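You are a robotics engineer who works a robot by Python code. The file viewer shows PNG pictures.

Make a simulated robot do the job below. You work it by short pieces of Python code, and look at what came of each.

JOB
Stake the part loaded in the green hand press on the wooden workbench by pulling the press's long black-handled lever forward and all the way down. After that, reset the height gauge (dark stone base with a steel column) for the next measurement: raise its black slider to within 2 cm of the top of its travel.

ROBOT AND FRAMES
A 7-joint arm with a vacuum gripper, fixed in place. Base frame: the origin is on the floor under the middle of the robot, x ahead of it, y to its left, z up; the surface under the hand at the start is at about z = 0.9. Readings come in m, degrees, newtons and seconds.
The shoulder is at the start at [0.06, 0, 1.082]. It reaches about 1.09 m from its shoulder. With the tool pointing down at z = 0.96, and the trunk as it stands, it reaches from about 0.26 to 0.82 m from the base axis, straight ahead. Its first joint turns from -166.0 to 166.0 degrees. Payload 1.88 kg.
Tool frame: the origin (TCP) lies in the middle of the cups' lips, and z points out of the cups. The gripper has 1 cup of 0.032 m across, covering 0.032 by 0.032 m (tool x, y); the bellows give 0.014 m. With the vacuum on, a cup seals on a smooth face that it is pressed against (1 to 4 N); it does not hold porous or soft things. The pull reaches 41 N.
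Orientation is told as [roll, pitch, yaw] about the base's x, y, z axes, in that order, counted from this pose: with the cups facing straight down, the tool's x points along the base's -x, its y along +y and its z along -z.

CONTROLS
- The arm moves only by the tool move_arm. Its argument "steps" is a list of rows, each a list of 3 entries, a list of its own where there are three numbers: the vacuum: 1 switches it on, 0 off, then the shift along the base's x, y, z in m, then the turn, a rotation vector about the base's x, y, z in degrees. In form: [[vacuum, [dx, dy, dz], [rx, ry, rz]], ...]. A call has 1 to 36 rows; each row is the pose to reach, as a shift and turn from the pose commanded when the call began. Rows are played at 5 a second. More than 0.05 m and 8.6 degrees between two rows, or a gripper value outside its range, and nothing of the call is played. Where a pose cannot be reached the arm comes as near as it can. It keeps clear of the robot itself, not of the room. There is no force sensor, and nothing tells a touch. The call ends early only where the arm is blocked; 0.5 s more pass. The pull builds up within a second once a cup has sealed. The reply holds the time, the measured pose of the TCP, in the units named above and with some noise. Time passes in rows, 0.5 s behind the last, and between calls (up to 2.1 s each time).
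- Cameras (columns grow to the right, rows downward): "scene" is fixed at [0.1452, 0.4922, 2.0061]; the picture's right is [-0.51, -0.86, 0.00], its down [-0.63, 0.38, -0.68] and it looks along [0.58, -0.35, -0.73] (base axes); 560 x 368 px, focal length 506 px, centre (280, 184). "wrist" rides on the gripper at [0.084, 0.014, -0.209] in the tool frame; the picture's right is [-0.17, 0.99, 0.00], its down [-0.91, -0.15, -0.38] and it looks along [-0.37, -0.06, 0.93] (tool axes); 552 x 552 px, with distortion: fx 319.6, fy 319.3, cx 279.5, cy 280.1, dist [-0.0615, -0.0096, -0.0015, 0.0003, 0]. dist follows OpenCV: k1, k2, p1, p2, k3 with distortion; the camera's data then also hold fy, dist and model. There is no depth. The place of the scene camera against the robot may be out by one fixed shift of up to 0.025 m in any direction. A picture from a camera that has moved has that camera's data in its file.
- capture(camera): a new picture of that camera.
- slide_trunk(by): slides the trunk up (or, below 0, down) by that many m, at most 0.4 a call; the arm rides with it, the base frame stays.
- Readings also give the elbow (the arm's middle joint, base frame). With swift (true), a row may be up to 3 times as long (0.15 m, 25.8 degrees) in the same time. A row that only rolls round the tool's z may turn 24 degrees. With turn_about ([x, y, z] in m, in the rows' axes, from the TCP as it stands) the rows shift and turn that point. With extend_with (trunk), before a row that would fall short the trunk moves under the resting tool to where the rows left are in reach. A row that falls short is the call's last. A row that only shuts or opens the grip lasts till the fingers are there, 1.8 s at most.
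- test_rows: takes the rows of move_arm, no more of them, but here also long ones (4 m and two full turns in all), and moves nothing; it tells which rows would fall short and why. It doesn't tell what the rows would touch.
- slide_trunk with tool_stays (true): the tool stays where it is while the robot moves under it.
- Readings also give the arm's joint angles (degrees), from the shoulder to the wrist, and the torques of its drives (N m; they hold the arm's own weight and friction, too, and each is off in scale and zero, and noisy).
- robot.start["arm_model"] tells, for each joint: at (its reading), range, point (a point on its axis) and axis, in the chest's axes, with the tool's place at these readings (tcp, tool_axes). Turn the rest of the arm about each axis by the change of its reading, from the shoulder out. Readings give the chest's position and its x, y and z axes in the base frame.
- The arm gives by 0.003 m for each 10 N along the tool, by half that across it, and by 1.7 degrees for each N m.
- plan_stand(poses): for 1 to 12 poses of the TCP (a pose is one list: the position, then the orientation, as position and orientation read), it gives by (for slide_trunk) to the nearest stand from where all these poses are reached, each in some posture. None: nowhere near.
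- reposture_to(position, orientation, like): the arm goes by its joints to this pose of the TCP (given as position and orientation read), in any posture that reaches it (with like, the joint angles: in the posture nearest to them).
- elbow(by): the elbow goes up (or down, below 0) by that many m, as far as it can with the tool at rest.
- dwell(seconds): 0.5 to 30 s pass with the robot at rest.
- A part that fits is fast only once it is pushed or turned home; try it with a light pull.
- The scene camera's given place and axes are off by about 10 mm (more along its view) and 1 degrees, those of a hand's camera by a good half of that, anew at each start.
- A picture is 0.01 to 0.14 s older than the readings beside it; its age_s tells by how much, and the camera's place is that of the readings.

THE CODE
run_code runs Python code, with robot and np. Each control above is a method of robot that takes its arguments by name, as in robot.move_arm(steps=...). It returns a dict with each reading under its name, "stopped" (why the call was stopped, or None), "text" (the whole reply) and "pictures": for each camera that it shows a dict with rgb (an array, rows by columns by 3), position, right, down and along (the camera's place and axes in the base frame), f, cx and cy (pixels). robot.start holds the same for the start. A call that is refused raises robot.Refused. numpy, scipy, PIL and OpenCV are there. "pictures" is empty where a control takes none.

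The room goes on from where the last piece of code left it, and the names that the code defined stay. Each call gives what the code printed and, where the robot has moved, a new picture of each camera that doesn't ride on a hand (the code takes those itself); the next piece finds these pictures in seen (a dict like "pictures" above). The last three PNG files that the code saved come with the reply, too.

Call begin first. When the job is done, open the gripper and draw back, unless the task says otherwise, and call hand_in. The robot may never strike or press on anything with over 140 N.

Request:
begin()

```text
The code runs in /workdir/runs/start0.
time: 0.0
position: [0.3753, -0.0783, 1.2801]
orientation: [0.0, 0.1, 0.1]
joint angles: [14.1, -10.4, -3.2, 93.3, -43.6, 124.7, -57.7]
joint torques: [0.51, -5.95, -8.89, -8.69, -0.03, 0.08, 0.04]
elbow: [0.0198, 0.0086, 1.479]
trunk travel left (down, up): [-0.525, 0.065]
chest position: [-0.0003, 0.0007, 1.0805]
chest axes: [[1.0, 0.0, 0.0001], [0.0, 1.0, -0.0003], [-0.0001, 0.0003, 1.0]]
at 0 s; pictures: scene
```

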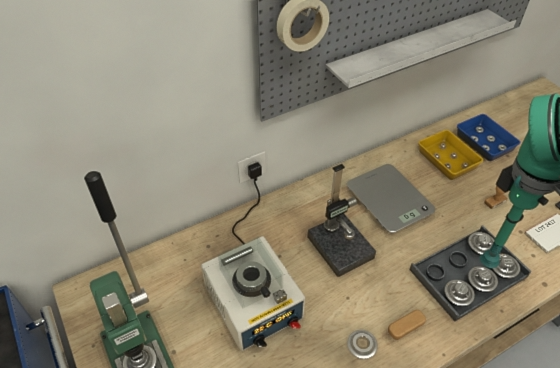

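```python
import numpy as np, cv2
from PIL import Image
s=robot.start
for k,v in s.items():
    if k!='pictures': print(k, v)
for k,p in s['pictures'].items():
    print(k,{a:b for a,b in p.items() if a!='rgb'})
r=robot.capture(camera='wrist')
print(r['text'])
p=r['pictures']['wrist']
print({a:b for a,b in p.items() if a!='rgb'})
Image.fromarray(p['rgb']).resize((1104,1104),Image.LANCZOS).save('w.png')
Image.fromarray(s['pictures']['scene']['rgb']).resize((1680,1104),Image.LANCZOS).save('s.png')
```

```text
stopped None
text time: 0.0
position: [0.3753, -0.0783, 1.2801]
orientation: [0.0, 0.1, 0.1]
joint angles: [14.1, -10.4, -3.2, 93.3, -43.6, 124.7, -57.7]
joint torques: [0.51, -5.95, -8.89, -8.69, -0.03, 0.08, 0.04]
elbow: [0.0198, 0.0086, 1.479]
trunk travel left (down, up): [-0.525, 0.065]
chest position: [-0.0003, 0.0007, 1.0805]
chest axes: [[1.0, 0.0, 0.0001], [0.0, 1.0, -0.0003], [-0.0001, 0.0003, 1.0]]
time 0.0
position [0.3753, -0.0783, 1.2801]
orientation [0.0, 0.1, 0.1]
joint angles [14.1, -10.4, -3.2, 93.3, -43.6, 124.7, -57.7]
joint torques [0.51, -5.95, -8.89, -8.69, -0.03, 0.08, 0.04]
elbow [0.0198, 0.0086, 1.479]
trunk travel left (down, up) [-0.525, 0.065]
chest position [-0.0003, 0.0007, 1.0805]
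chest axes [[1.0, 0.0, 0.0001], [0.0, 1.0, -0.0003], [-0.0001, 0.0003, 1.0]]
arm_model {'at': [14.05, -10.38, -3.17, 93.34, -43.65, 124.71, -57.7], 'range': [[-164.0, 164.0], [-84.0, 118.0], [-26.0, 95.0], [2.0, 147.0], [-164.0, 164.0], [-164.0, 164.0], [-172.0, 172.0]], 'point': [[0.0601, -0.0003, -0.1724], [0.0601, -0.0003, 0.0006], [0.0255, 0.0083, 0.1956], [0.0177, 0.0102, 0.3976], [0.1277, -0.0174, 0.4582], [0.376, -0.0795, 0.5043], [0.3761, -0.0795, 0.4343]], 'axis': [[-0.0001, 0.0003, -1.0], [0.2428, 0.9701, 0.0003], [0.2428, 0.9701, 0.0003], [0.2428, 0.9701, 0.0003], [0.9547, -0.239, 0.1772], [0.7324, 0.4628, -0.4994], [0.0006, 0.0007, -1.0]], 'slides': [False, False, False, False, False, False, False], 'tcp': [0.3762, -0.0793, 0.1983], 'tool_axes': [[-1.0, 0.0004, -0.0006], [0.0004, 1.0, 0.0007], [0.0006, 0.0007, -1.0]]}
scene {'position': array([0.1452, 0.4922, 2.0061]), 'right': array([-0.5103, -0.86  ,  0.    ]), 'down': array([-0.632 ,  0.375 , -0.6782]), 'along': array([ 0.5832, -0.3461, -0.7349]), 'f': 505.5, 'cx': 280.0, 'cy': 184.0, 'age_s': 0.124}
wrist {'position': array([ 0.2916, -0.0647,  1.488 ]), 'right': array([ 1.663e-01,  9.861e-01, -1.000e-04]), 'down': array([ 0.9137, -0.1541,  0.376 ]), 'along': array([ 0.3708, -0.0626, -0.9266]), 'f': 319.6, 'cx': 279.5, 'cy': 280.1, 'fy': 319.3, 'dist': array([-0.0615, -0.0096, -0.0015,  0.0003,  0.    ]), 'model': 'radial', 'age_s': 0.026}
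taken
{'position': array([ 0.2916, -0.0647,  1.488 ]), 'right': array([ 1.663e-01,  9.861e-01, -1.000e-04]), 'down': array([ 0.9137, -0.1541,  0.376 ]), 'along': array([ 0.3708, -0.0626, -0.9266]), 'f': 319.6, 'cx': 279.5, 'cy': 280.1, 'fy': 319.3, 'dist': array([-0.0615, -0.0096, -0.0015,  0.0003,  0.    ]), 'model': 'radial', 'age_s': 0.026}
at 0 s; pictures: w.png, s.png
```

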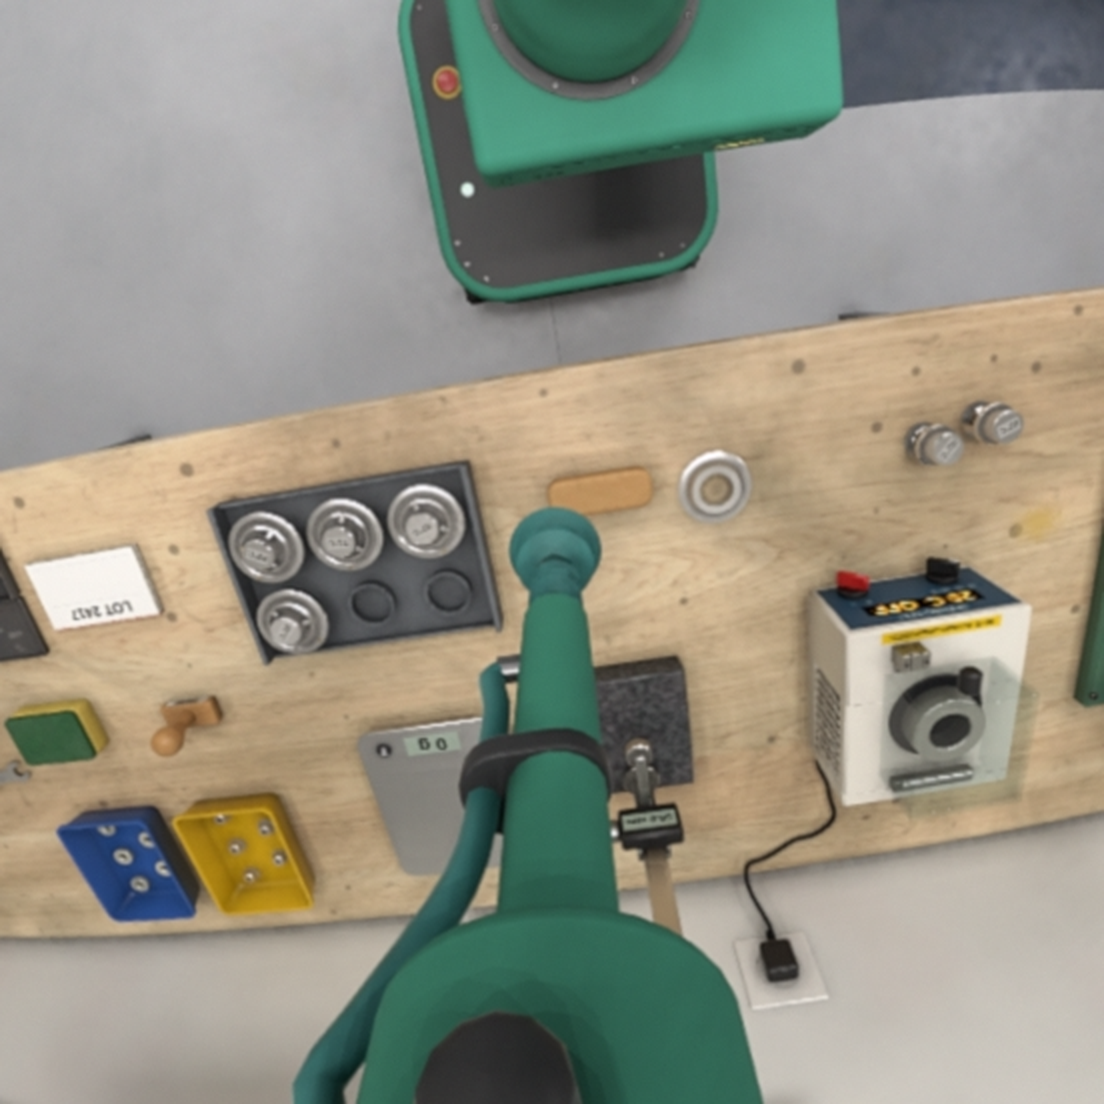

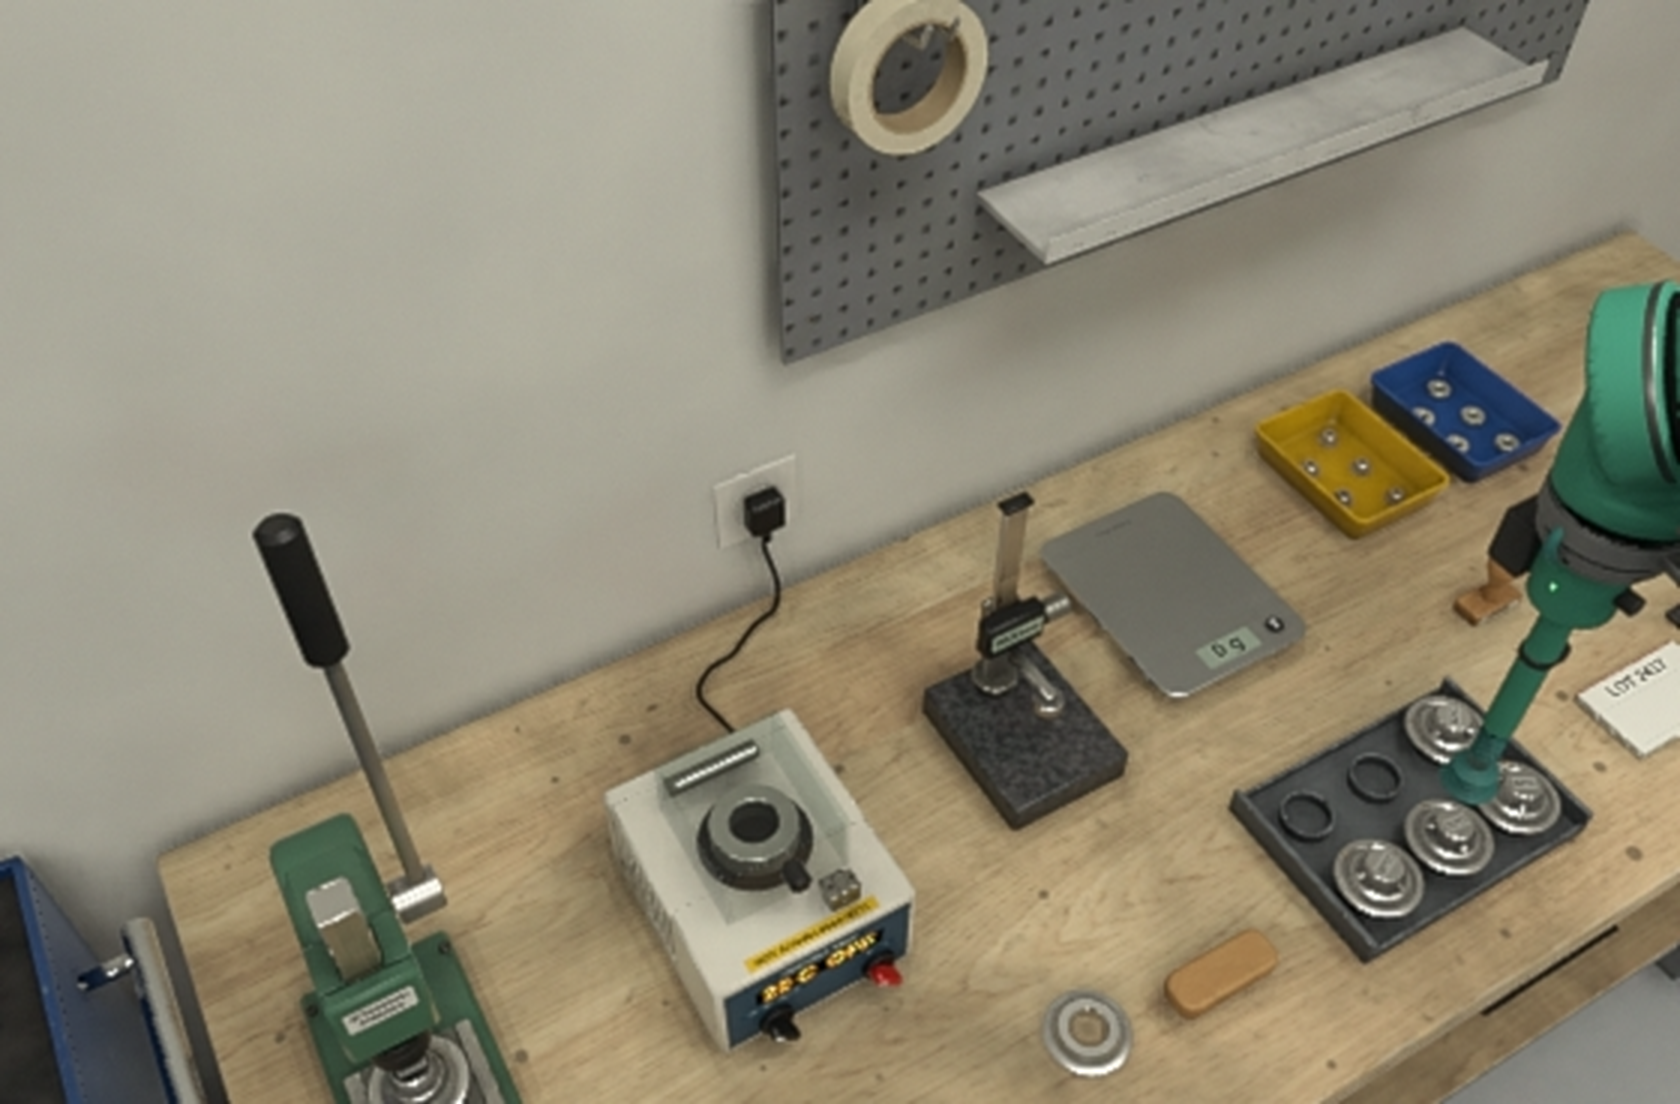

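```python
from scipy.spatial.transform import Rotation as Rot
np.set_printoptions(precision=4,suppress=True,linewidth=150)
def ray(p,u,v):
    if 'dist' in p:
        K=np.array([[p['f'],0,p['cx']],[0,p['fy'],p['cy']],[0,0,1]])
        x,y=cv2.undistortPointsIter(np.array([[[u,v]]],float),K,np.array(p['dist']),None,None,(3,50,1e-9))[0,0]
    else:
        x=(u-p['cx'])/p['f'];y=(v-p['cy'])/p['f']
    d=np.array(p['along'])+x*np.array(p['right'])+y*np.array(p['down'])
    return np.array(p['position']),d/np.linalg.norm(d)
def onz(p,u,v,z):
    o,d=ray(p,u,v);return o+d*(z-o[2])/d[2]
def proj(p,X):
    X=np.atleast_2d(X)-p['position']
    z=X@p['along'];x=X@p['right']/z;y=X@p['down']/z
    if 'dist' in p:
        k1,k2,p1,p2,k3=p['dist'];r2=x*x+y*y;f=1+k1*r2+k2*r2*r2
        x,y=x*f+2*p1*x*y+p2*(r2+2*x*x),y*f+p1*(r2+2*y*y)+2*p2*x*y
        return np.c_[p['f']*x+p['cx'],p['fy']*y+p['cy']]
    return np.c_[p['f']*x+p['cx'],p['f']*y+p['cy']]
def tri(obs):
    A=np.zeros((3,3));b=np.zeros(3);L=[]
    for p,u,v in obs:
        o,d=ray(p,u,v);M=np.eye(3)-np.outer(d,d);A+=M;b+=M@o;L.append((M,o))
    X=np.linalg.solve(A,b)
    return X,np.array([np.linalg.norm(M@(X-o)) for M,o in L])
S0=s['pictures']['scene'];W0=p
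for n,(a,b) in dict(bearing=((1087,1030),(715,486)),eraser=((1222,970),(600,490)),red=((885,972),(853,582)),black=((781,1025),(942,570)),plug=((765,510),(779,958)),slider=((1012,625),(650,826)),ring=((1305,815),(448,592)),pressback=((443,935),(1080,700))).items():
    print(n,*tri([(S0,a[0]/3,a[1]/3),(W0,b[0]/2,b[1]/2)]))
for n,a in dict(c1=(160,860),c2=(1630,230),pb=(305,1000),gb=(1015,828)).items(): print(n,onz(S0,a[0]/3,a[1]/3,0.9))
for z in (1.0,1.1,1.2,1.3,1.4): print(z,onz(S0,278/3,530/3,z),onz(S0,418/3,892/3,z),onz(S0,1016/3,503/3,z))
```

```text
bearing [0.491  0.0583 0.8849] [0.0094 0.0094]
eraser [ 0.4695 -0.0539  0.9082] [0.0093 0.0093]
red [0.5989 0.1792 0.9205] [0.008 0.008]
black [0.6017 0.2694 0.9205] [0.0084 0.0084]
plug [1.0008 0.0641 1.0202] [0.0053 0.0053]
slider [ 0.7835 -0.0572  1.0095] [0.0041 0.0041]
ring [ 0.561  -0.2304  0.8716] [0.0059 0.0059]
pressback [0.8121 0.4627 0.9024] [0.0102 0.0102]
c1 [1.0118 0.6388 0.9   ]
c2 [ 0.9905 -1.1433  0.9   ]
pb [0.827  0.5727 0.9   ]
gb [0.6726 0.0063 0.9   ]
1.0 [1.2296 0.4466 1.    ] [0.8071 0.4664 1.    ] [ 0.9134 -0.1541  1.    ]
1.1 [1.1218 0.4512 1.1   ] [0.7413 0.469  1.1   ] [ 0.837  -0.0899  1.1   ]
1.2 [1.014  0.4557 1.2   ] [0.6755 0.4716 1.2   ] [ 0.7607 -0.0256  1.2   ]
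1.3 [0.9062 0.4602 1.3   ] [0.6097 0.4741 1.3   ] [0.6843 0.0386 1.3   ]
1.4 [0.7985 0.4648 1.4   ] [0.5439 0.4767 1.4   ] [0.608  0.1028 1.4   ]
at 0 s; pictures: none, as the robot has not moved
```

```python
R0=np.diag([-1.,1,-1])
def Rof(o): return Rot.from_euler('xyz',o,degrees=True).as_matrix()@R0
def oof(R): return Rot.from_matrix(R@R0.T).as_euler('xyz',degrees=True)
class St: pass
st=St(); st.p=np.array(s['position']); st.R=Rof([0,0,0]); st.vac=0; st.last=s
def show(r):
    print('t',r['time'],'pos',r['position'],'ori',r['orientation'],'stopped',r['stopped']);print('  q',r['joint angles'],'tau',r['joint torques'],'elbow',r['elbow'],'trunk',r['trunk travel left (down, up)'])
def rows_for(poses,vac=None):
    v=st.vac if vac is None else vac
    return [[v,[float(a) for a in (P-st.p)],[float(a) for a in Rot.from_matrix(R@st.R.T).as_rotvec(degrees=True)]] for P,R in poses]
def interp(p0,Ra,p1,Rb,dl=0.04,da=7):
    rv=Rot.from_matrix(Rb@Ra.T).as_rotvec()
    n=max(1,int(np.ceil(np.linalg.norm(p1-p0)/dl)),int(np.ceil(np.degrees(np.linalg.norm(rv))/da)))
    return [(p0+(p1-p0)*i/n,Rot.from_rotvec(rv*i/n).as_matrix()@Ra) for i in range(1,n+1)]
def play(poses,vac=None,quiet=False,**kw):
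    if vac is not None: st.vac=vac
    for i in range(0,len(poses),36):
        ch=poses[i:i+36]
        r=robot.move_arm(steps=rows_for(ch),**kw); st.last=r
        st.p,st.R=np.array(ch[-1][0]),ch[-1][1]
        err=np.array(r['position'])-st.p
        ae=np.degrees(np.linalg.norm(Rot.from_matrix(Rof(r['orientation'])@st.R.T).as_rotvec()))
        if not quiet: show(r);print('  err mm',err*1000,'ang',round(ae,2))
        if r['stopped'] or np.linalg.norm(err)>0.02:
            print('!!',r['text']); st.p=np.array(r['position']);st.R=Rof(r['orientation']);break
    return r
def go(p=None,R=None,dl=0.04,da=7,**kw):
    p=st.p if p is None else np.array(p,float); R=st.R if R is None else R
    return play(interp(st.p,st.R,p,R,dl,da),**kw)
def test(poses):
    r=robot.test_rows(steps=rows_for(poses)); print(r['text']); return r
pics={}
def cap(name,cam='wrist',scale=2):
    p=robot.capture(camera=cam)['pictures'][cam]; pics[name]=p
    im=Image.fromarray(p['rgb']); im.resize((im.width*scale,im.height*scale),Image.LANCZOS).save(name+'.png'); return p
def crop(p,box,name,scale=5):
    im=Image.fromarray(p['rgb']).crop(box); im.resize((im.width*scale,im.height*scale),Image.BICUBIC).save(name+'.png')
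go([0.45,0.25,1.36],Rof([0,-15,0]))
cap('a1')
```

```text
t 3.0 pos [0.4509, 0.248, 1.3574] ori [-0.1, -15.3, 0.3] stopped None
  q [-38.5, 4.9, -5.5, 69.2, -52.3, 123.2, -7.0] tau [1.02, -11.33, -10.44, -7.97, -0.08, -0.18, 0.03] elbow [0.1033, 0.0322, 1.4766] trunk [-0.525, 0.065]
  err mm [ 0.9 -2.  -2.6] ang 0.42
at 3 s; pictures: scene, a1.png
```

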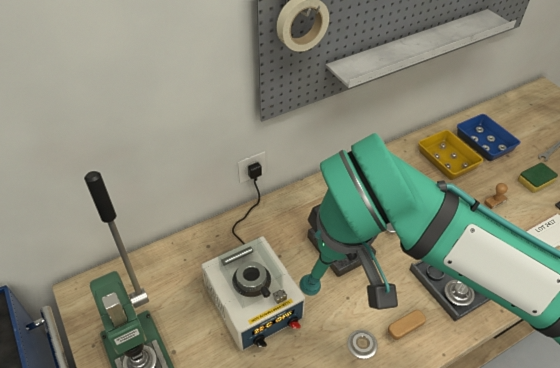

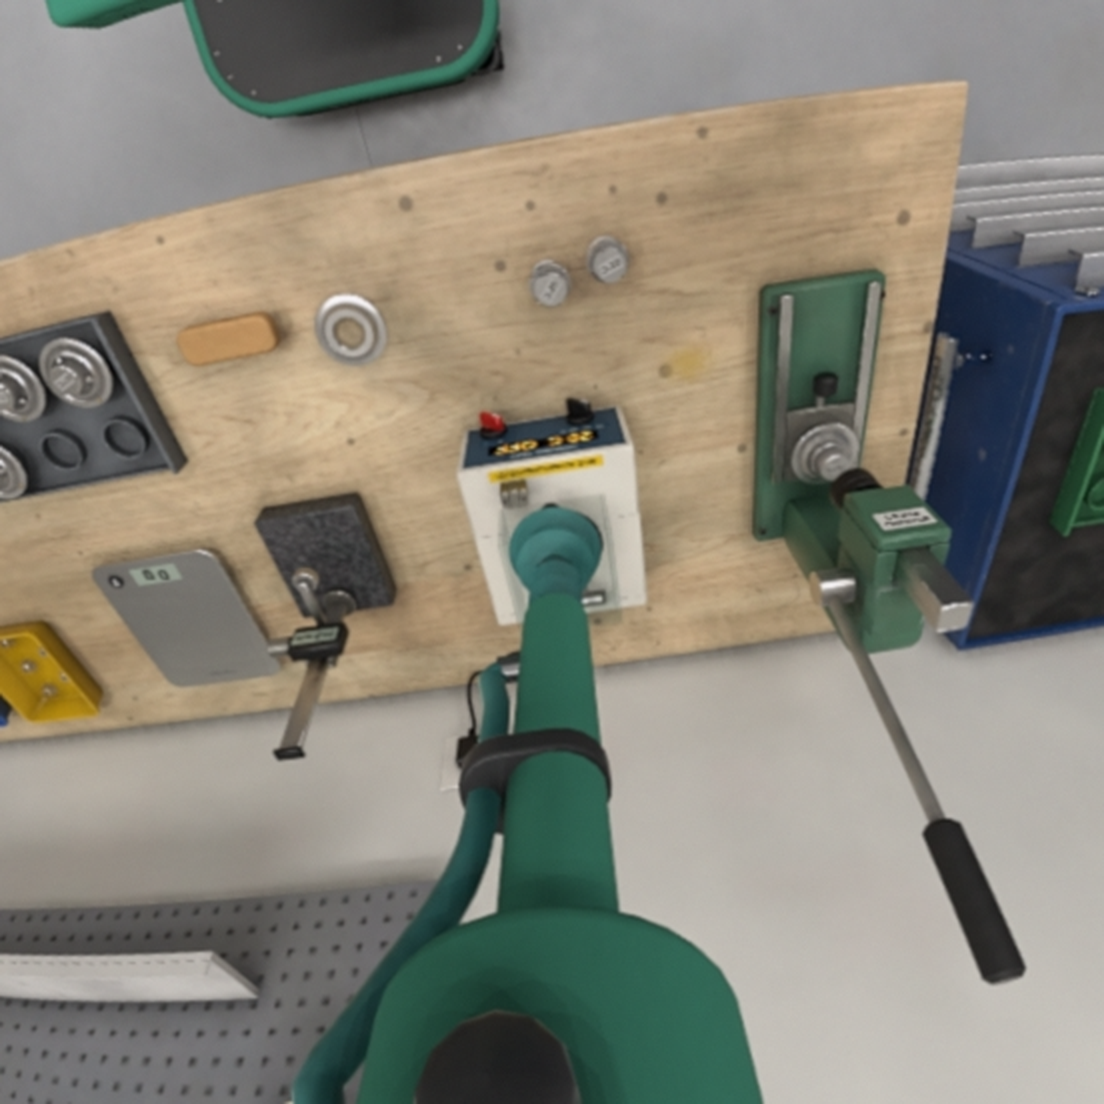

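```python
A1=pics['a1']
for n,(a,b) in dict(tip=((278,528),(1003,972)),gripbase=((327,660),(942,826)),hub=((418,892),(832,586)),ramtop=((333,900),(955,614)),gtop=((1016,503),(289,752)),bearing=((1087,1030),(351,328))).items():
    print(n,*tri([(S0,a[0]/3,a[1]/3),(A1,b[0]/2,b[1]/2)]))
go([0.50,0.60,1.30],Rof([0,-35,0]))
cap('a2')
go([0.60,0.25,1.25],Rof([0,-35,30]))
cap('a3')
```

```text
tip [0.7794 0.4683 1.4147] [0.0045 0.0045]
gripbase [0.7639 0.4696 1.3204] [0.0035 0.0035]
hub [0.7376 0.472  1.0929] [0.0077 0.0077]
ramtop [0.6853 0.5202 1.2023] [0.0084 0.0084]
gtop [ 0.8106 -0.0737  1.1334] [0.005 0.005]
bearing [0.4531 0.1007 1.0145] [0.0095 0.0095]
t 5.5 pos [0.4933, 0.5613, 1.3055] ori [-0.1, -33.1, 0.0] stopped None
  q [-64.6, 51.3, -11.5, 19.2, -77.3, 129.7, 6.0] tau [0.18, -24.85, -15.29, -7.25, -0.36, -0.4, 0.12] elbow [0.1934, 0.2808, 1.334] trunk [-0.525, 0.065]
  err mm [ -6.7 -38.7   5.5] ang 1.9
!! time: 5.5
position: [0.4933, 0.5613, 1.3055]
orientation: [-0.1, -33.1, 0.0]
joint angles: [-64.6, 51.3, -11.5, 19.2, -77.3, 129.7, 6.0]
joint torques: [0.18, -24.85, -15.29, -7.25, -0.36, -0.4, 0.12]
elbow: [0.1934, 0.2808, 1.334]
out of reach, approached as far as the arm can: row 9 (row 9: the arm is stretched; short by 0.036 m and 2.0 degrees)
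joints allow a turn about the tool's z of: [170.0, -180.0]
trunk travel left (down, up): [-0.525, 0.065]
chest position: [-0.0002, 0.0024, 1.0797]
chest axes: [[1.0, 0.0, -0.0002], [0.0, 1.0, -0.0015], [0.0002, 0.0015, 1.0]]
t 8.4 pos [0.6016, 0.2556, 1.2503] ori [0.5, -35.1, 29.9] stopped None
  q [-22.8, -4.6, 9.3, 87.2, -11.2, 62.4, -26.0] tau [0.49, -10.42, -13.25, -9.96, 0.04, -0.21, 0.04] elbow [0.0985, 0.0163, 1.4732] trunk [-0.525, 0.065]
  err mm [1.6 5.6 0.3] ang 0.46
at 8 s; pictures: scene, a2.png, a3.png
```

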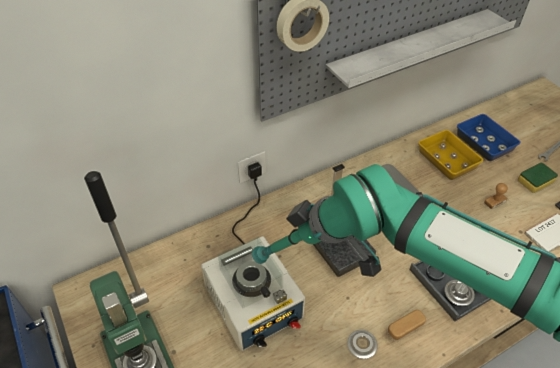

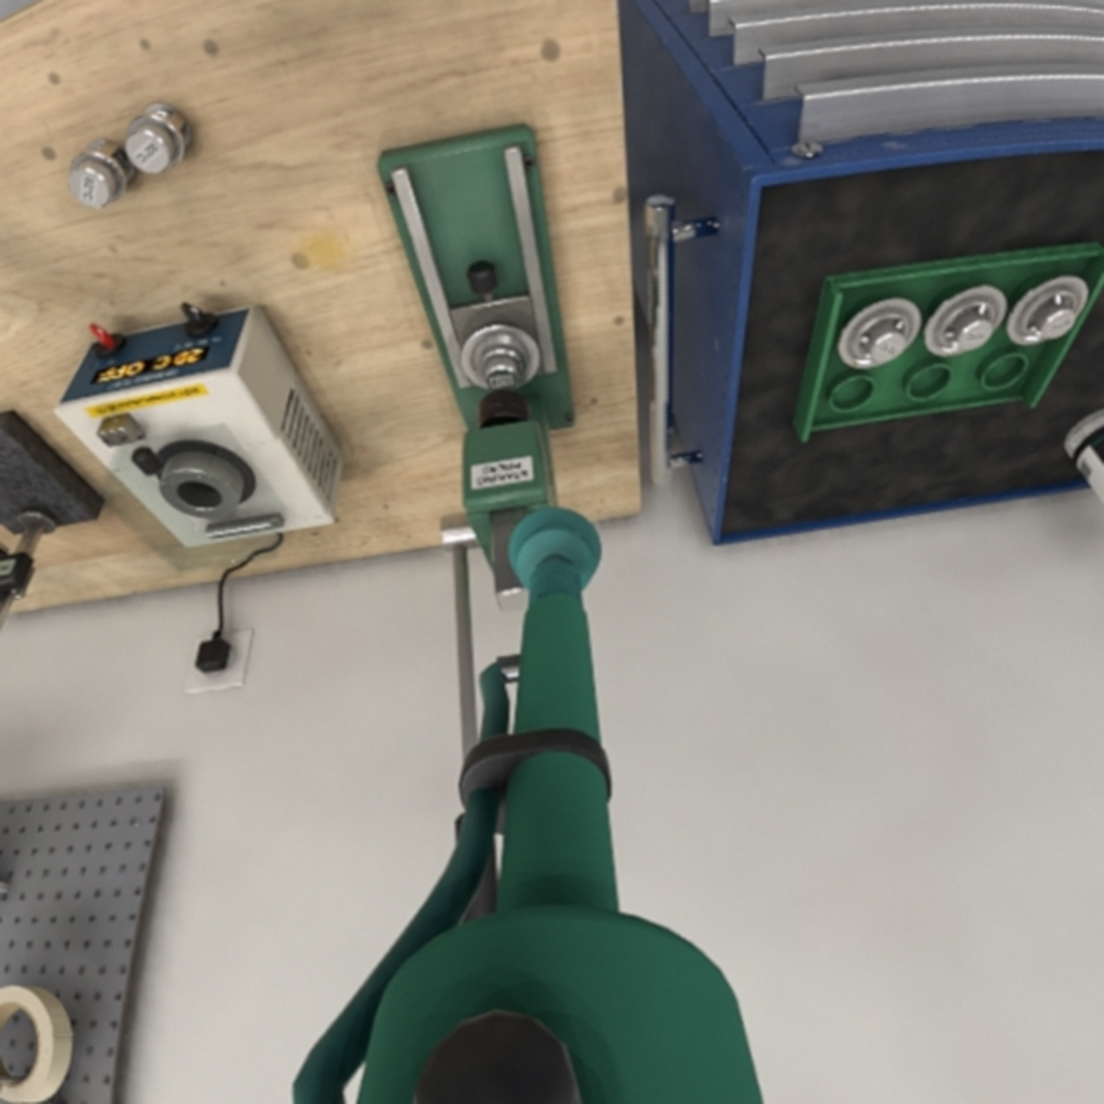

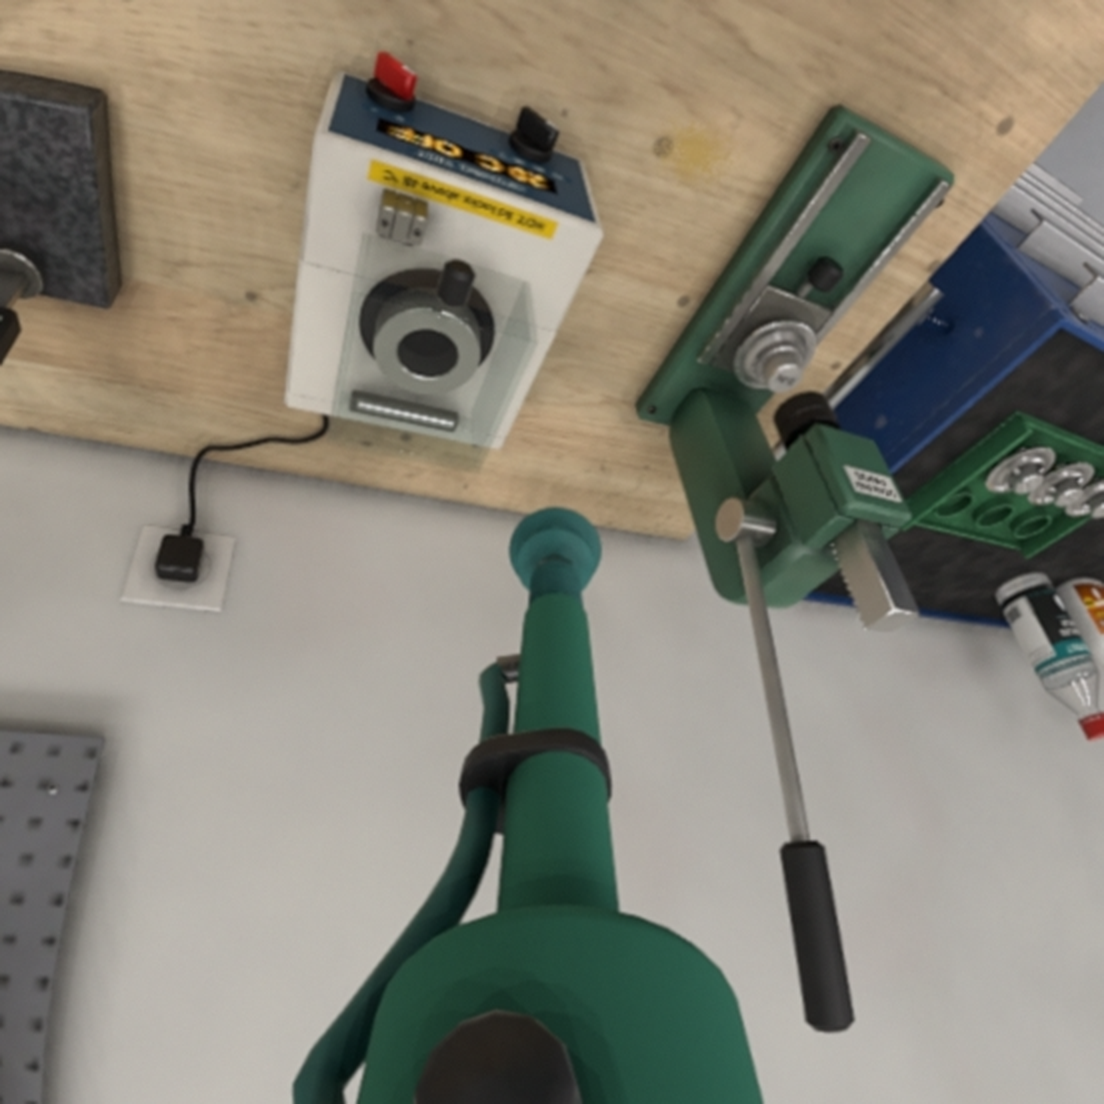

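```python
from scipy.optimize import least_squares
pics['w0']=W0; pics['S']=S0
OBS=dict(
k1=dict(a1=(665,371),a2=(300,261),a3=(663,147),w0=(1016,530)),
k2=dict(a1=(903,217),a2=(550,49),a3=(1005,125)),
k3=dict(a1=(742,449),a3=(684,301),S=(521,1056),w0=(1076,609)),
k4=dict(a1=(405,204),w0=(798,366)),
k5=dict(a1=(702,132),w0=(1078,310)),
k6=dict(a1=(661,198),w0=(1036,367),a2=(210,47)),
k7=dict(a1=(500,266),w0=(877,427),a2=(49,153)),
k8=dict(a1=(351,441),w0=(684,601),S=(1043,893)),
k9=dict(a1=(467,567),a3=(251,296),w0=(772,738)),
k10=dict(a1=(160,240),w0=(543,392),S=(1331,1065)),
plug=dict(a2=(212,655),a3=(179,557),w0=(779,958),S=(765,510)),
bearing=dict(S=(1087,1030),w0=(715,486),a1=(351,328)),
eraser=dict(S=(1222,968),w0=(600,490),a1=(228,339)),
ring=dict(S=(1305,815),w0=(448,592),a1=(125,436)),
ring2=dict(S=(1374,777),w0=(372,601),a1=(62,450)),
scalebtn=dict(S=(1274,624),w0=(384,750),a1=(117,581)),
tip=dict(S=(278,528),a1=(1003,972),a3=(830,1022)),
gripbase=dict(S=(327,657),a1=(942,828),a3=(803,850)),
hubend=dict(a2=(443,532),a3=(731,519),a1=(815,588),S=(437,884)),
ramtop=dict(S=(333,900),a1=(955,614),a2=(512,600),a3=(892,620)),
label=dict(S=(380,1010),a1=(903,518),a2=(502,472),a3=(872,484)),
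knob=dict(a1=(825,384),a2=(482,277),a3=(824,273)),
boltFR=dict(a1=(773,311),a2=(392,188),a3=(836,146)),
boltBR=dict(a1=(763,532),a3=(652,409),S=(443,947)),
boltFL=dict(a1=(882,293),a2=(529,161),a3=(941,202)),
railFR=dict(a1=(787,296),a2=(399,170),a3=(863,135)),
railFL=dict(a1=(876,283),a2=(513,148),a3=(946,184)),
corner=dict(a2=(641,514),S=(159,860)),
pegc=dict(a2=(163,788),a3=(103,738),S=(787,362)),
gtop=dict(S=(1016,503),a1=(289,752)),
)
def adj(p,x):
    # x: 3 shift (camera frame), 3 rot (camera frame)
    C=np.c_[p['right'],p['down'],p['along']]
    U,_,Vt=np.linalg.svd(C);C=U@Vt
    C2=C@Rot.from_rotvec(x[3:6]).as_matrix()
    q=dict(p);q['position']=p['position']+C@x[:3];q['right'],q['down'],q['along']=C2.T;return q
def px(k,uv):
    sc=3 if k.startswith('S') else 2
    return (np.array(uv,float)+0.5)/sc-0.5
def BA(OBS):
    names=list(OBS)
    X0=np.array([tri([(pics[k],*px(k,uv)) for k,uv in OBS[n].items()])[0] for n in names])
    def res(x):
        cams={k:adj(p,x[6:12] if k.startswith('S') else x[:6]) for k,p in pics.items()}
        X=x[12:].reshape(-1,3);r=[]
        for n,P in zip(names,X):
            for k,uv in OBS[n].items(): r+=list((proj(cams[k],P)[0]-px(k,uv))/0.7)
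        r+=list(x[:3]/0.005)+list(x[3:6]/0.009)+list(x[6:9]/0.02)+list(x[9:12]/0.017)
        # the cup in the wrist picture
        r+=list((proj(cams['w0'],np.array(s['position'])+[0,0,0.002])[0]-px('w',(555.5,553)))/1.0)
        return np.array(r)
    o=least_squares(res,np.r_[np.zeros(12),X0.ravel()],loss='soft_l1')
    x=o.x;P=dict(zip(names,x[12:].reshape(-1,3)))
    print('wrist',x[:3],np.degrees(x[3:6]),'scene',x[6:9],np.degrees(x[9:12]),'cost',o.cost)
    cams={k:adj(p,x[6:12] if k.startswith('S') else x[:6]) for k,p in pics.items()}
    for n in names: print(n,P[n],{k:round(float(np.linalg.norm(proj(cams[k],P[n])[0]-px(k,uv))),1) for k,uv in OBS[n].items()})
    return x[:6],x[6:12],P
xw,xs,P=BA(OBS)
```

```text
wrist [0.0007 0.0048 0.    ] [ 0.2096  0.6699 -0.0908] scene [ 0.0141 -0.0017 -0.0138] [-0.5504 -0.4892 -0.6512] cost 23.464024185417713
k1 [0.5756 0.3676 0.8994] {'a1': 0.4, 'a2': 0.2, 'a3': 0.2, 'w0': 0.4}
k2 [0.4586 0.6021 0.8998] {'a1': 0.4, 'a2': 0.2, 'a3': 0.1}
k3 [0.6799 0.4492 0.9007] {'a1': 0.5, 'a3': 0.1, 'S': 0.4, 'w0': 0.1}
k4 [0.3809 0.1458 0.8986] {'a1': 0.5, 'w0': 0.6}
k5 [0.3656 0.4121 0.8992] {'a1': 0.1, 'w0': 0.2}
k6 [0.4126 0.3732 0.8992] {'a1': 0.3, 'w0': 0.1, 'a2': 0.1}
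k7 [0.4475 0.2191 0.8985] {'a1': 0.3, 'w0': 0.3, 'a2': 0.1}
k8 [0.5968 0.0222 0.8979] {'a1': 0.1, 'w0': 0.1, 'S': 0.1}
k9 [0.7867 0.1068 0.9008] {'a1': 0.0, 'a3': 0.2, 'w0': 0.4}
k10 [ 0.3674 -0.0855  0.8956] {'a1': 0.6, 'w0': 0.2, 'S': 0.4}
plug [0.9849 0.0712 1.0285] {'a2': 0.4, 'a3': 0.4, 'w0': 0.5, 'S': 0.3}
bearing [0.4799 0.0625 0.899 ] {'S': 0.7, 'w0': 0.1, 'a1': 0.4}
eraser [ 0.4606 -0.0481  0.9252] {'S': 0.9, 'w0': 1.3, 'a1': 0.5}
ring [ 0.542  -0.2116  0.9082] {'S': 0.4, 'w0': 0.3, 'a1': 0.4}
ring2 [ 0.5416 -0.2905  0.9076] {'S': 0.5, 'w0': 0.7, 'a1': 0.5}
scalebtn [ 0.7179 -0.3255  0.9128] {'S': 0.6, 'w0': 0.2, 'a1': 0.2}
tip [0.7645 0.4685 1.4211] {'S': 0.2, 'a1': 1.3, 'a3': 0.6}
gripbase [0.7495 0.4692 1.3307] {'S': 1.5, 'a1': 0.4, 'a3': 1.3}
hubend [0.7168 0.4588 1.1089] {'a2': 1.5, 'a3': 0.5, 'a1': 0.2, 'S': 0.7}
ramtop [0.6699 0.5199 1.2125] {'S': 0.7, 'a1': 1.2, 'a2': 0.8, 'a3': 0.6}
label [0.6435 0.5218 1.1207] {'S': 0.3, 'a1': 0.4, 'a2': 0.4, 'a3': 0.7}
knob [0.5993 0.5218 0.9385] {'a1': 0.3, 'a2': 0.2, 'a3': 0.0}
boltFR [0.5214 0.4699 0.9267] {'a1': 0.5, 'a2': 0.4, 'a3': 0.2}
boltBR [0.7822 0.4699 0.9242] {'a1': 0.7, 'a3': 0.1, 'S': 0.3}
boltFL [0.5193 0.5752 0.9297] {'a1': 0.3, 'a2': 0.2, 'a3': 0.4}
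railFR [0.5073 0.4802 0.9317] {'a1': 0.6, 'a2': 0.0, 'a3': 0.3}
railFL [0.5073 0.5654 0.9327] {'a1': 0.3, 'a2': 0.3, 'a3': 0.1}
corner [0.9842 0.6484 0.9082] {'a2': 0.4, 'S': 0.3}
pegc [0.978  0.0499 1.1999] {'a2': 0.2, 'a3': 0.2, 'S': 0.9}
gtop [ 0.7798 -0.0479  1.1616] {'S': 0.1, 'a1': 0.1}
at 8 s; pictures: none, as the robot has not moved
```

```python
AM=s['arm_model']
q_at=np.array(AM['at']);pts=np.array(AM['point']);axs=np.array(AM['axis']);axs/=np.linalg.norm(axs,axis=1)[:,None]
rng=np.array(AM['range'])
print(AM['tool_axes'])
def fk(q,chest=(0,0,1.0805)):
    R=np.eye(3);t=np.array(chest,float);J=[]
    for i in range(7):
        J.append((R@pts[i]+t,R@axs[i]))
        Ri=Rot.from_rotvec(axs[i]*np.radians(q[i]-q_at[i])).as_matrix()
        t=t+R@(pts[i]-Ri@pts[i]);R=R@Ri
    return R@np.array(AM['tcp'])+t,R@np.array(AM['tool_axes']).T,J
p_,R_,J_=fk(st.last['joint angles']);print(p_,oof(R_),st.last['position'],st.last['orientation'])
def ik(p,R,q0,chest=(0,0,1.0805)):
    def f(q):
        a,b,_=fk(q,chest)
        return np.r_[(a-p)*1000,Rot.from_matrix(b@R.T).as_rotvec(degrees=True)*3,(q-q0)*0.01]
    o=least_squares(f,np.clip(q0,rng[:,0]+.1,rng[:,1]-.1),bounds=(rng[:,0],rng[:,1]))
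    return o.x,np.linalg.norm(o.fun[:6])
PIV=np.array([0.717,0.469,1.109]);TH0=-8.6
def lev(th):
    a=np.radians(th);return np.array([-np.sin(a),0,np.cos(a)]),np.array([-np.cos(a),0,-np.sin(a)])
def dirn(th):
    az=np.radians(np.interp(th,[-10,30,90,120],[65,70,80,80]));el=np.radians(np.interp(th,[-10,20,90,120],[0,0,-20,-28]))
    return np.array([np.cos(az)*np.cos(el),np.sin(az)*np.cos(el),np.sin(el)])
def hook(th,r=0.275,L=0.045,gap=0.0,d=None,roll=0):
    u,t=lev(th);d=dirn(th) if d is None else d
    n=np.cross(u,d);n/=np.linalg.norm(n)
    if n@t<0:n=-n
    C=PIV+r*u-n*(0.0225+gap)
    x=-n;R=np.c_[x,np.cross(d,x),d]@Rot.from_euler('z',roll,degrees=True).as_matrix()
    return C+d*L,R
q=np.array(st.last['joint angles'])
for q0 in ([-20,20,10,60,-30,80,100],[-20,20,10,60,-30,80,-100],[-20,20,10,60,100,-80,0]):
  q=np.array(q0,float);print()
  for th in (-8.6,10,30,50,70,90,105,120):
    p_,R_=hook(th);q,e=ik(p_,R_,q);_,_,J=fk(q)
    print(th,p_,q.round(0),round(e,2),'wrist',J[5][0],'elbow',J[3][0])
```

```text
[[-1.0, 0.0004, -0.0006], [0.0004, 1.0, 0.0007], [0.0006, 0.0007, -1.0]]
[0.602  0.2537 1.25  ] [  0.5132 -35.1952  29.8184] [0.6016, 0.2556, 1.2503] [0.5, -35.1, 29.9]

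-8.6 [0.7972 0.5005 1.3778] [-20.  31.  11.  53.  81.  53. 167.] 0.01 wrist [0.6687 0.2228 1.3779] elbow [0.3078 0.0905 1.3724]
10 [0.707  0.5021 1.3834] [-23.  14.  20.  67.  87.  54. 141.] 0.0 wrist [0.5898 0.2194 1.3835] elbow [0.236  0.0726 1.4169]
30 [0.6136 0.505  1.3557] [-26.  -1.  27.  80.  88.  53. 117.] 0.0 wrist [0.5089 0.2178 1.371 ] elbow [0.1687 0.0524 1.4393]
50 [0.5335 0.51   1.2963] [-30. -11.  34.  88.  86.  51.  94.] 0.0 wrist [0.4466 0.2202 1.3419] elbow [0.1245 0.0363 1.443 ]
70 [0.4762 0.5151 1.2128] [-33. -18.  43.  93.  86.  50.  68.] 0.0 wrist [0.4077 0.2266 1.2883] elbow [0.1093 0.0317 1.4325]
90 [0.4493 0.5184 1.1147] [-35. -19.  53.  92.  86.  49.  42.] 0.0 wrist [0.3993 0.2353 1.2194] elbow [0.1255 0.045  1.4107]
105 [0.4533 0.5193 1.0391] [-35. -17.  61.  87.  88.  47.  24.] 0.0 wrist [0.4046 0.244  1.1636] elbow [0.1489 0.0626 1.386 ]
120 [0.4759 0.5191 0.9674] [-34. -10.  66.  79.  88.  46.   9.] 0.0 wrist [0.4289 0.253  1.1111] elbow [0.1838 0.0846 1.3548]

-8.6 [0.7972 0.5005 1.3778] [ -20.   23.   54.    3.   66.   54. -172.] 0.01 wrist [0.6687 0.2228 1.3779] elbow [0.322  0.0957 1.2708]
10 [0.707  0.5021 1.3834] [ -25.   -2.   77.    2.   53.   49. -172.] 25.15 wrist [0.5663 0.234  1.4174] elbow [0.2363 0.0812 1.2925]
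30 [0.6136 0.505  1.3557] [ -32.  -23.   95.    2.   34.   47. -172.] 45.52 wrist [0.4672 0.2538 1.4309] elbow [0.1647 0.065  1.2873]
50 [0.5335 0.51   1.2963] [ -45.  -48.   95.   39.   18.   25. -172.] 65.01 wrist [0.3487 0.2838 1.3842] elbow [0.0786 0.0179 1.32  ]
70 [0.4762 0.5151 1.2128] [ -53.  -58.   95.   63.    1.    7. -172.] 71.71 wrist [0.2838 0.2911 1.2949] elbow [ 0.0503 -0.0132  1.3208]
90 [0.4493 0.5184 1.1147] [ -35.  -28.   67.   81.  -73.  -49. -105.] 0.01 wrist [0.3994 0.2352 1.2193] elbow [0.114  0.037  1.3837]
105 [0.4533 0.5193 1.0391] [ -35.  -26.   75.   77.  -73.  -47. -124.] 0.0 wrist [0.4048 0.2439 1.1635] elbow [0.1342 0.0521 1.358 ]
120 [0.4759 0.5191 0.9674] [ -34.  -19.   81.   68.  -75.  -46. -139.] 0.0 wrist [0.4291 0.2529 1.111 ] elbow [0.1671 0.0731 1.3274]

-8.6 [0.7972 0.5005 1.3778] [-20.  35.   2.  59. -70. -53.  13.] 0.01 wrist [0.6688 0.2227 1.3779] elbow [0.3078 0.0904 1.3789]
10 [0.707  0.5021 1.3834] [-23.  19.   8.  75. -64. -54. -12.] 0.0 wrist [0.5899 0.2194 1.3835] elbow [0.237  0.073  1.4265]
30 [0.6136 0.505  1.3557] [-26.   6.  13.  89. -62. -53. -37.] 0.0 wrist [0.5091 0.2178 1.371 ] elbow [0.1712 0.0535 1.4524]
50 [0.5335 0.51   1.2963] [-30.  -3.  18.  99. -64. -52. -62.] 0.0 wrist [0.4468 0.2201 1.3419] elbow [0.129  0.0388 1.46  ]
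70 [0.4762 0.5151 1.2128] [-33.  -8.  26. 104. -64. -50. -91.] 0.0 wrist [0.4079 0.2265 1.2883] elbow [0.1176 0.0371 1.4547]
90 [0.4493 0.5184 1.1147] [ -35.   -8.   34.  104.  -62.  -51. -119.] 0.0 wrist [0.3995 0.2352 1.2193] elbow [0.1396 0.0548 1.4378]
105 [0.4533 0.5193 1.0391] [ -35.   -5.   41.  101.  -60.  -49. -139.] 0.0 wrist [0.4048 0.2439 1.1635] elbow [0.1681 0.0761 1.4158]
120 [0.4759 0.5191 0.9674] [ -34.    2.   45.   94.  -61.  -48. -156.] 0.0 wrist [0.4291 0.2529 1.111 ] elbow [0.2069 0.1003 1.3852]
at 8 s; pictures: none, as the robot has not moved
```

```python
def rollof(th): return np.interp(th,[-10,40],[-25,0])
def hk(th,**k): return hook(th,roll=rollof(th),**k)
def chest(): return np.array(st.last['chest position'])
def jpath(q1,q0=None,dl=0.04,da=7.5):
    q0=np.array(st.last['joint angles']) if q0 is None else q0
    for n in range(2,200):
        ps=[fk(q0+(q1-q0)*i/n,chest())[:2] for i in range(0,n+1)]
        ok=all(np.linalg.norm(a[0]-b[0])<dl and np.degrees(np.linalg.norm(Rot.from_matrix(a[1]@b[1].T).as_rotvec()))<da for a,b in zip(ps,ps[1:]))
        if ok: break
    return [(a,Rot.from_matrix(b).as_matrix()) for a,b in ps[1:]]
pp,RR=hk(-8.6,L=-0.10,gap=0.025)
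q1,e=ik(pp,RR,np.array([-20,25,10,60,80,53,140.]));print(pp,q1,e)
path=jpath(q1)
for a,b in path[::2]: print(a,b[:,2],'cam',a+b@[0.084,0.014,-0.209])
print(len(path));_=test(path)
```

```text
[0.7588 0.3585 1.3744] [ -8.1171  16.4431  15.2985  70.8252  79.3481  68.0229 129.995 ] 0.0012284890280838694
[0.6018 0.2633 1.2471] [ 0.4764  0.3251 -0.8169] cam [0.4317 0.1829 1.3717]
[0.6031 0.2798 1.2431] [ 0.4403  0.3872 -0.8101] cam [0.4352 0.2051 1.3742]
[0.6053 0.2959 1.2415] [ 0.4075  0.4494 -0.795 ] cam [0.4427 0.2257 1.3813]
[0.6085 0.3114 1.242 ] [ 0.3784  0.5109 -0.7719] cam [0.4544 0.2433 1.3921]
[0.613  0.3261 1.2446] [ 0.3536  0.5709 -0.7409] cam [0.4704 0.2568 1.4053]
[0.6187 0.3397 1.2493] [ 0.3335  0.6287 -0.7025] cam [0.4905 0.2655 1.4195]
[0.6259 0.3519 1.2558] [ 0.3182  0.6834 -0.6571] cam [0.5141 0.2689 1.4335]
[0.6344 0.3626 1.2641] [ 0.3081  0.7341 -0.6052] cam [0.5405 0.267  1.4457]
[0.6443 0.3714 1.2739] [ 0.3032  0.7801 -0.5473] cam [0.5688 0.2599 1.455 ]
[0.6556 0.3782 1.2851] [ 0.3035  0.8206 -0.4842] cam [0.5979 0.2483 1.4604]
[0.6683 0.3827 1.2974] [ 0.309   0.8549 -0.4166] cam [0.6269 0.233  1.4611]
[0.6823 0.3848 1.3106] [ 0.3195  0.8824 -0.3453] cam [0.6548 0.2152 1.4568]
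[0.6976 0.3843 1.3244] [ 0.3348  0.9025 -0.271 ] cam [0.6807 0.1959 1.4476]
[0.7139 0.381  1.3387] [ 0.3545  0.9146 -0.1945] cam [0.7039 0.1766 1.4338]
[0.7311 0.3748 1.3531] [ 0.3781  0.9184 -0.1169] cam [0.7238 0.1582 1.4162]
[0.7491 0.3656 1.3673] [ 0.4052  0.9134 -0.0389] cam [0.7404 0.1419 1.3957]
32
would fall short: row 25, 26, 27, 28, 29, 30, 31, 32 (row 25: the arm is stretched; short by 0.011 m and 260.0 degrees; another posture of the arm reaches the last pose; with extend_with the robot looks for a place from which the rows are in reach)
at 8 s; pictures: scene
```

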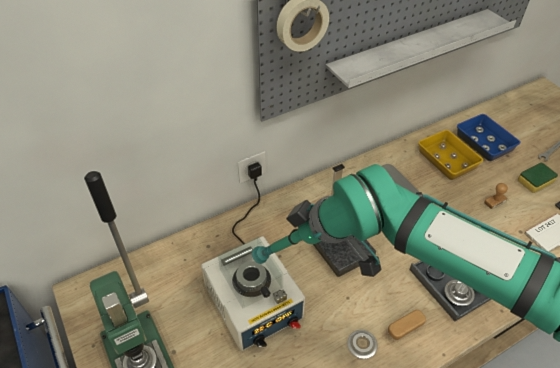

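```python
r=test(path[:16]); print(r.keys())
if 'would fall short' not in r['text']:
    play(path[:16])
    r=test(path[16:])
    if 'would fall short' not in r['text']:
        play(path[16:])
cap('b1'); cap('S1','scene',3)
```

```text
every row is in reach
dict_keys(['stopped', 'text', 'every row is in reach', 'pictures'])
t 12.8 pos [0.6414, 0.3691, 1.2673] ori [41.1, 40.5, -58.5] stopped None
  q [-15.6, 6.3, 11.6, 79.8, 35.0, 64.5, 51.5] tau [0.32, -15.66, -15.01, -9.66, 0.44, 0.09, 0.09] elbow [0.1773, 0.031, 1.4534] trunk [-0.525, 0.065]
  err mm [ 2.2502  1.8878 -1.5415] ang 0.31
every row is in reach
t 16.5 pos [0.7593, 0.3632, 1.3709] ori [-89.7, 16.3, 155.1] stopped None
  q [-8.5, 19.1, 9.7, 74.6, 79.9, 67.5, 129.4] tau [0.29, -20.22, -16.49, -9.44, 0.65, 0.42, 0.01] elbow [0.2525, 0.0276, 1.4255] trunk [-0.525, 0.065]
  err mm [ 0.9519  3.3166 -3.449 ] ang 0.38
at 17 s; pictures: scene, b1.png, S1.png
```

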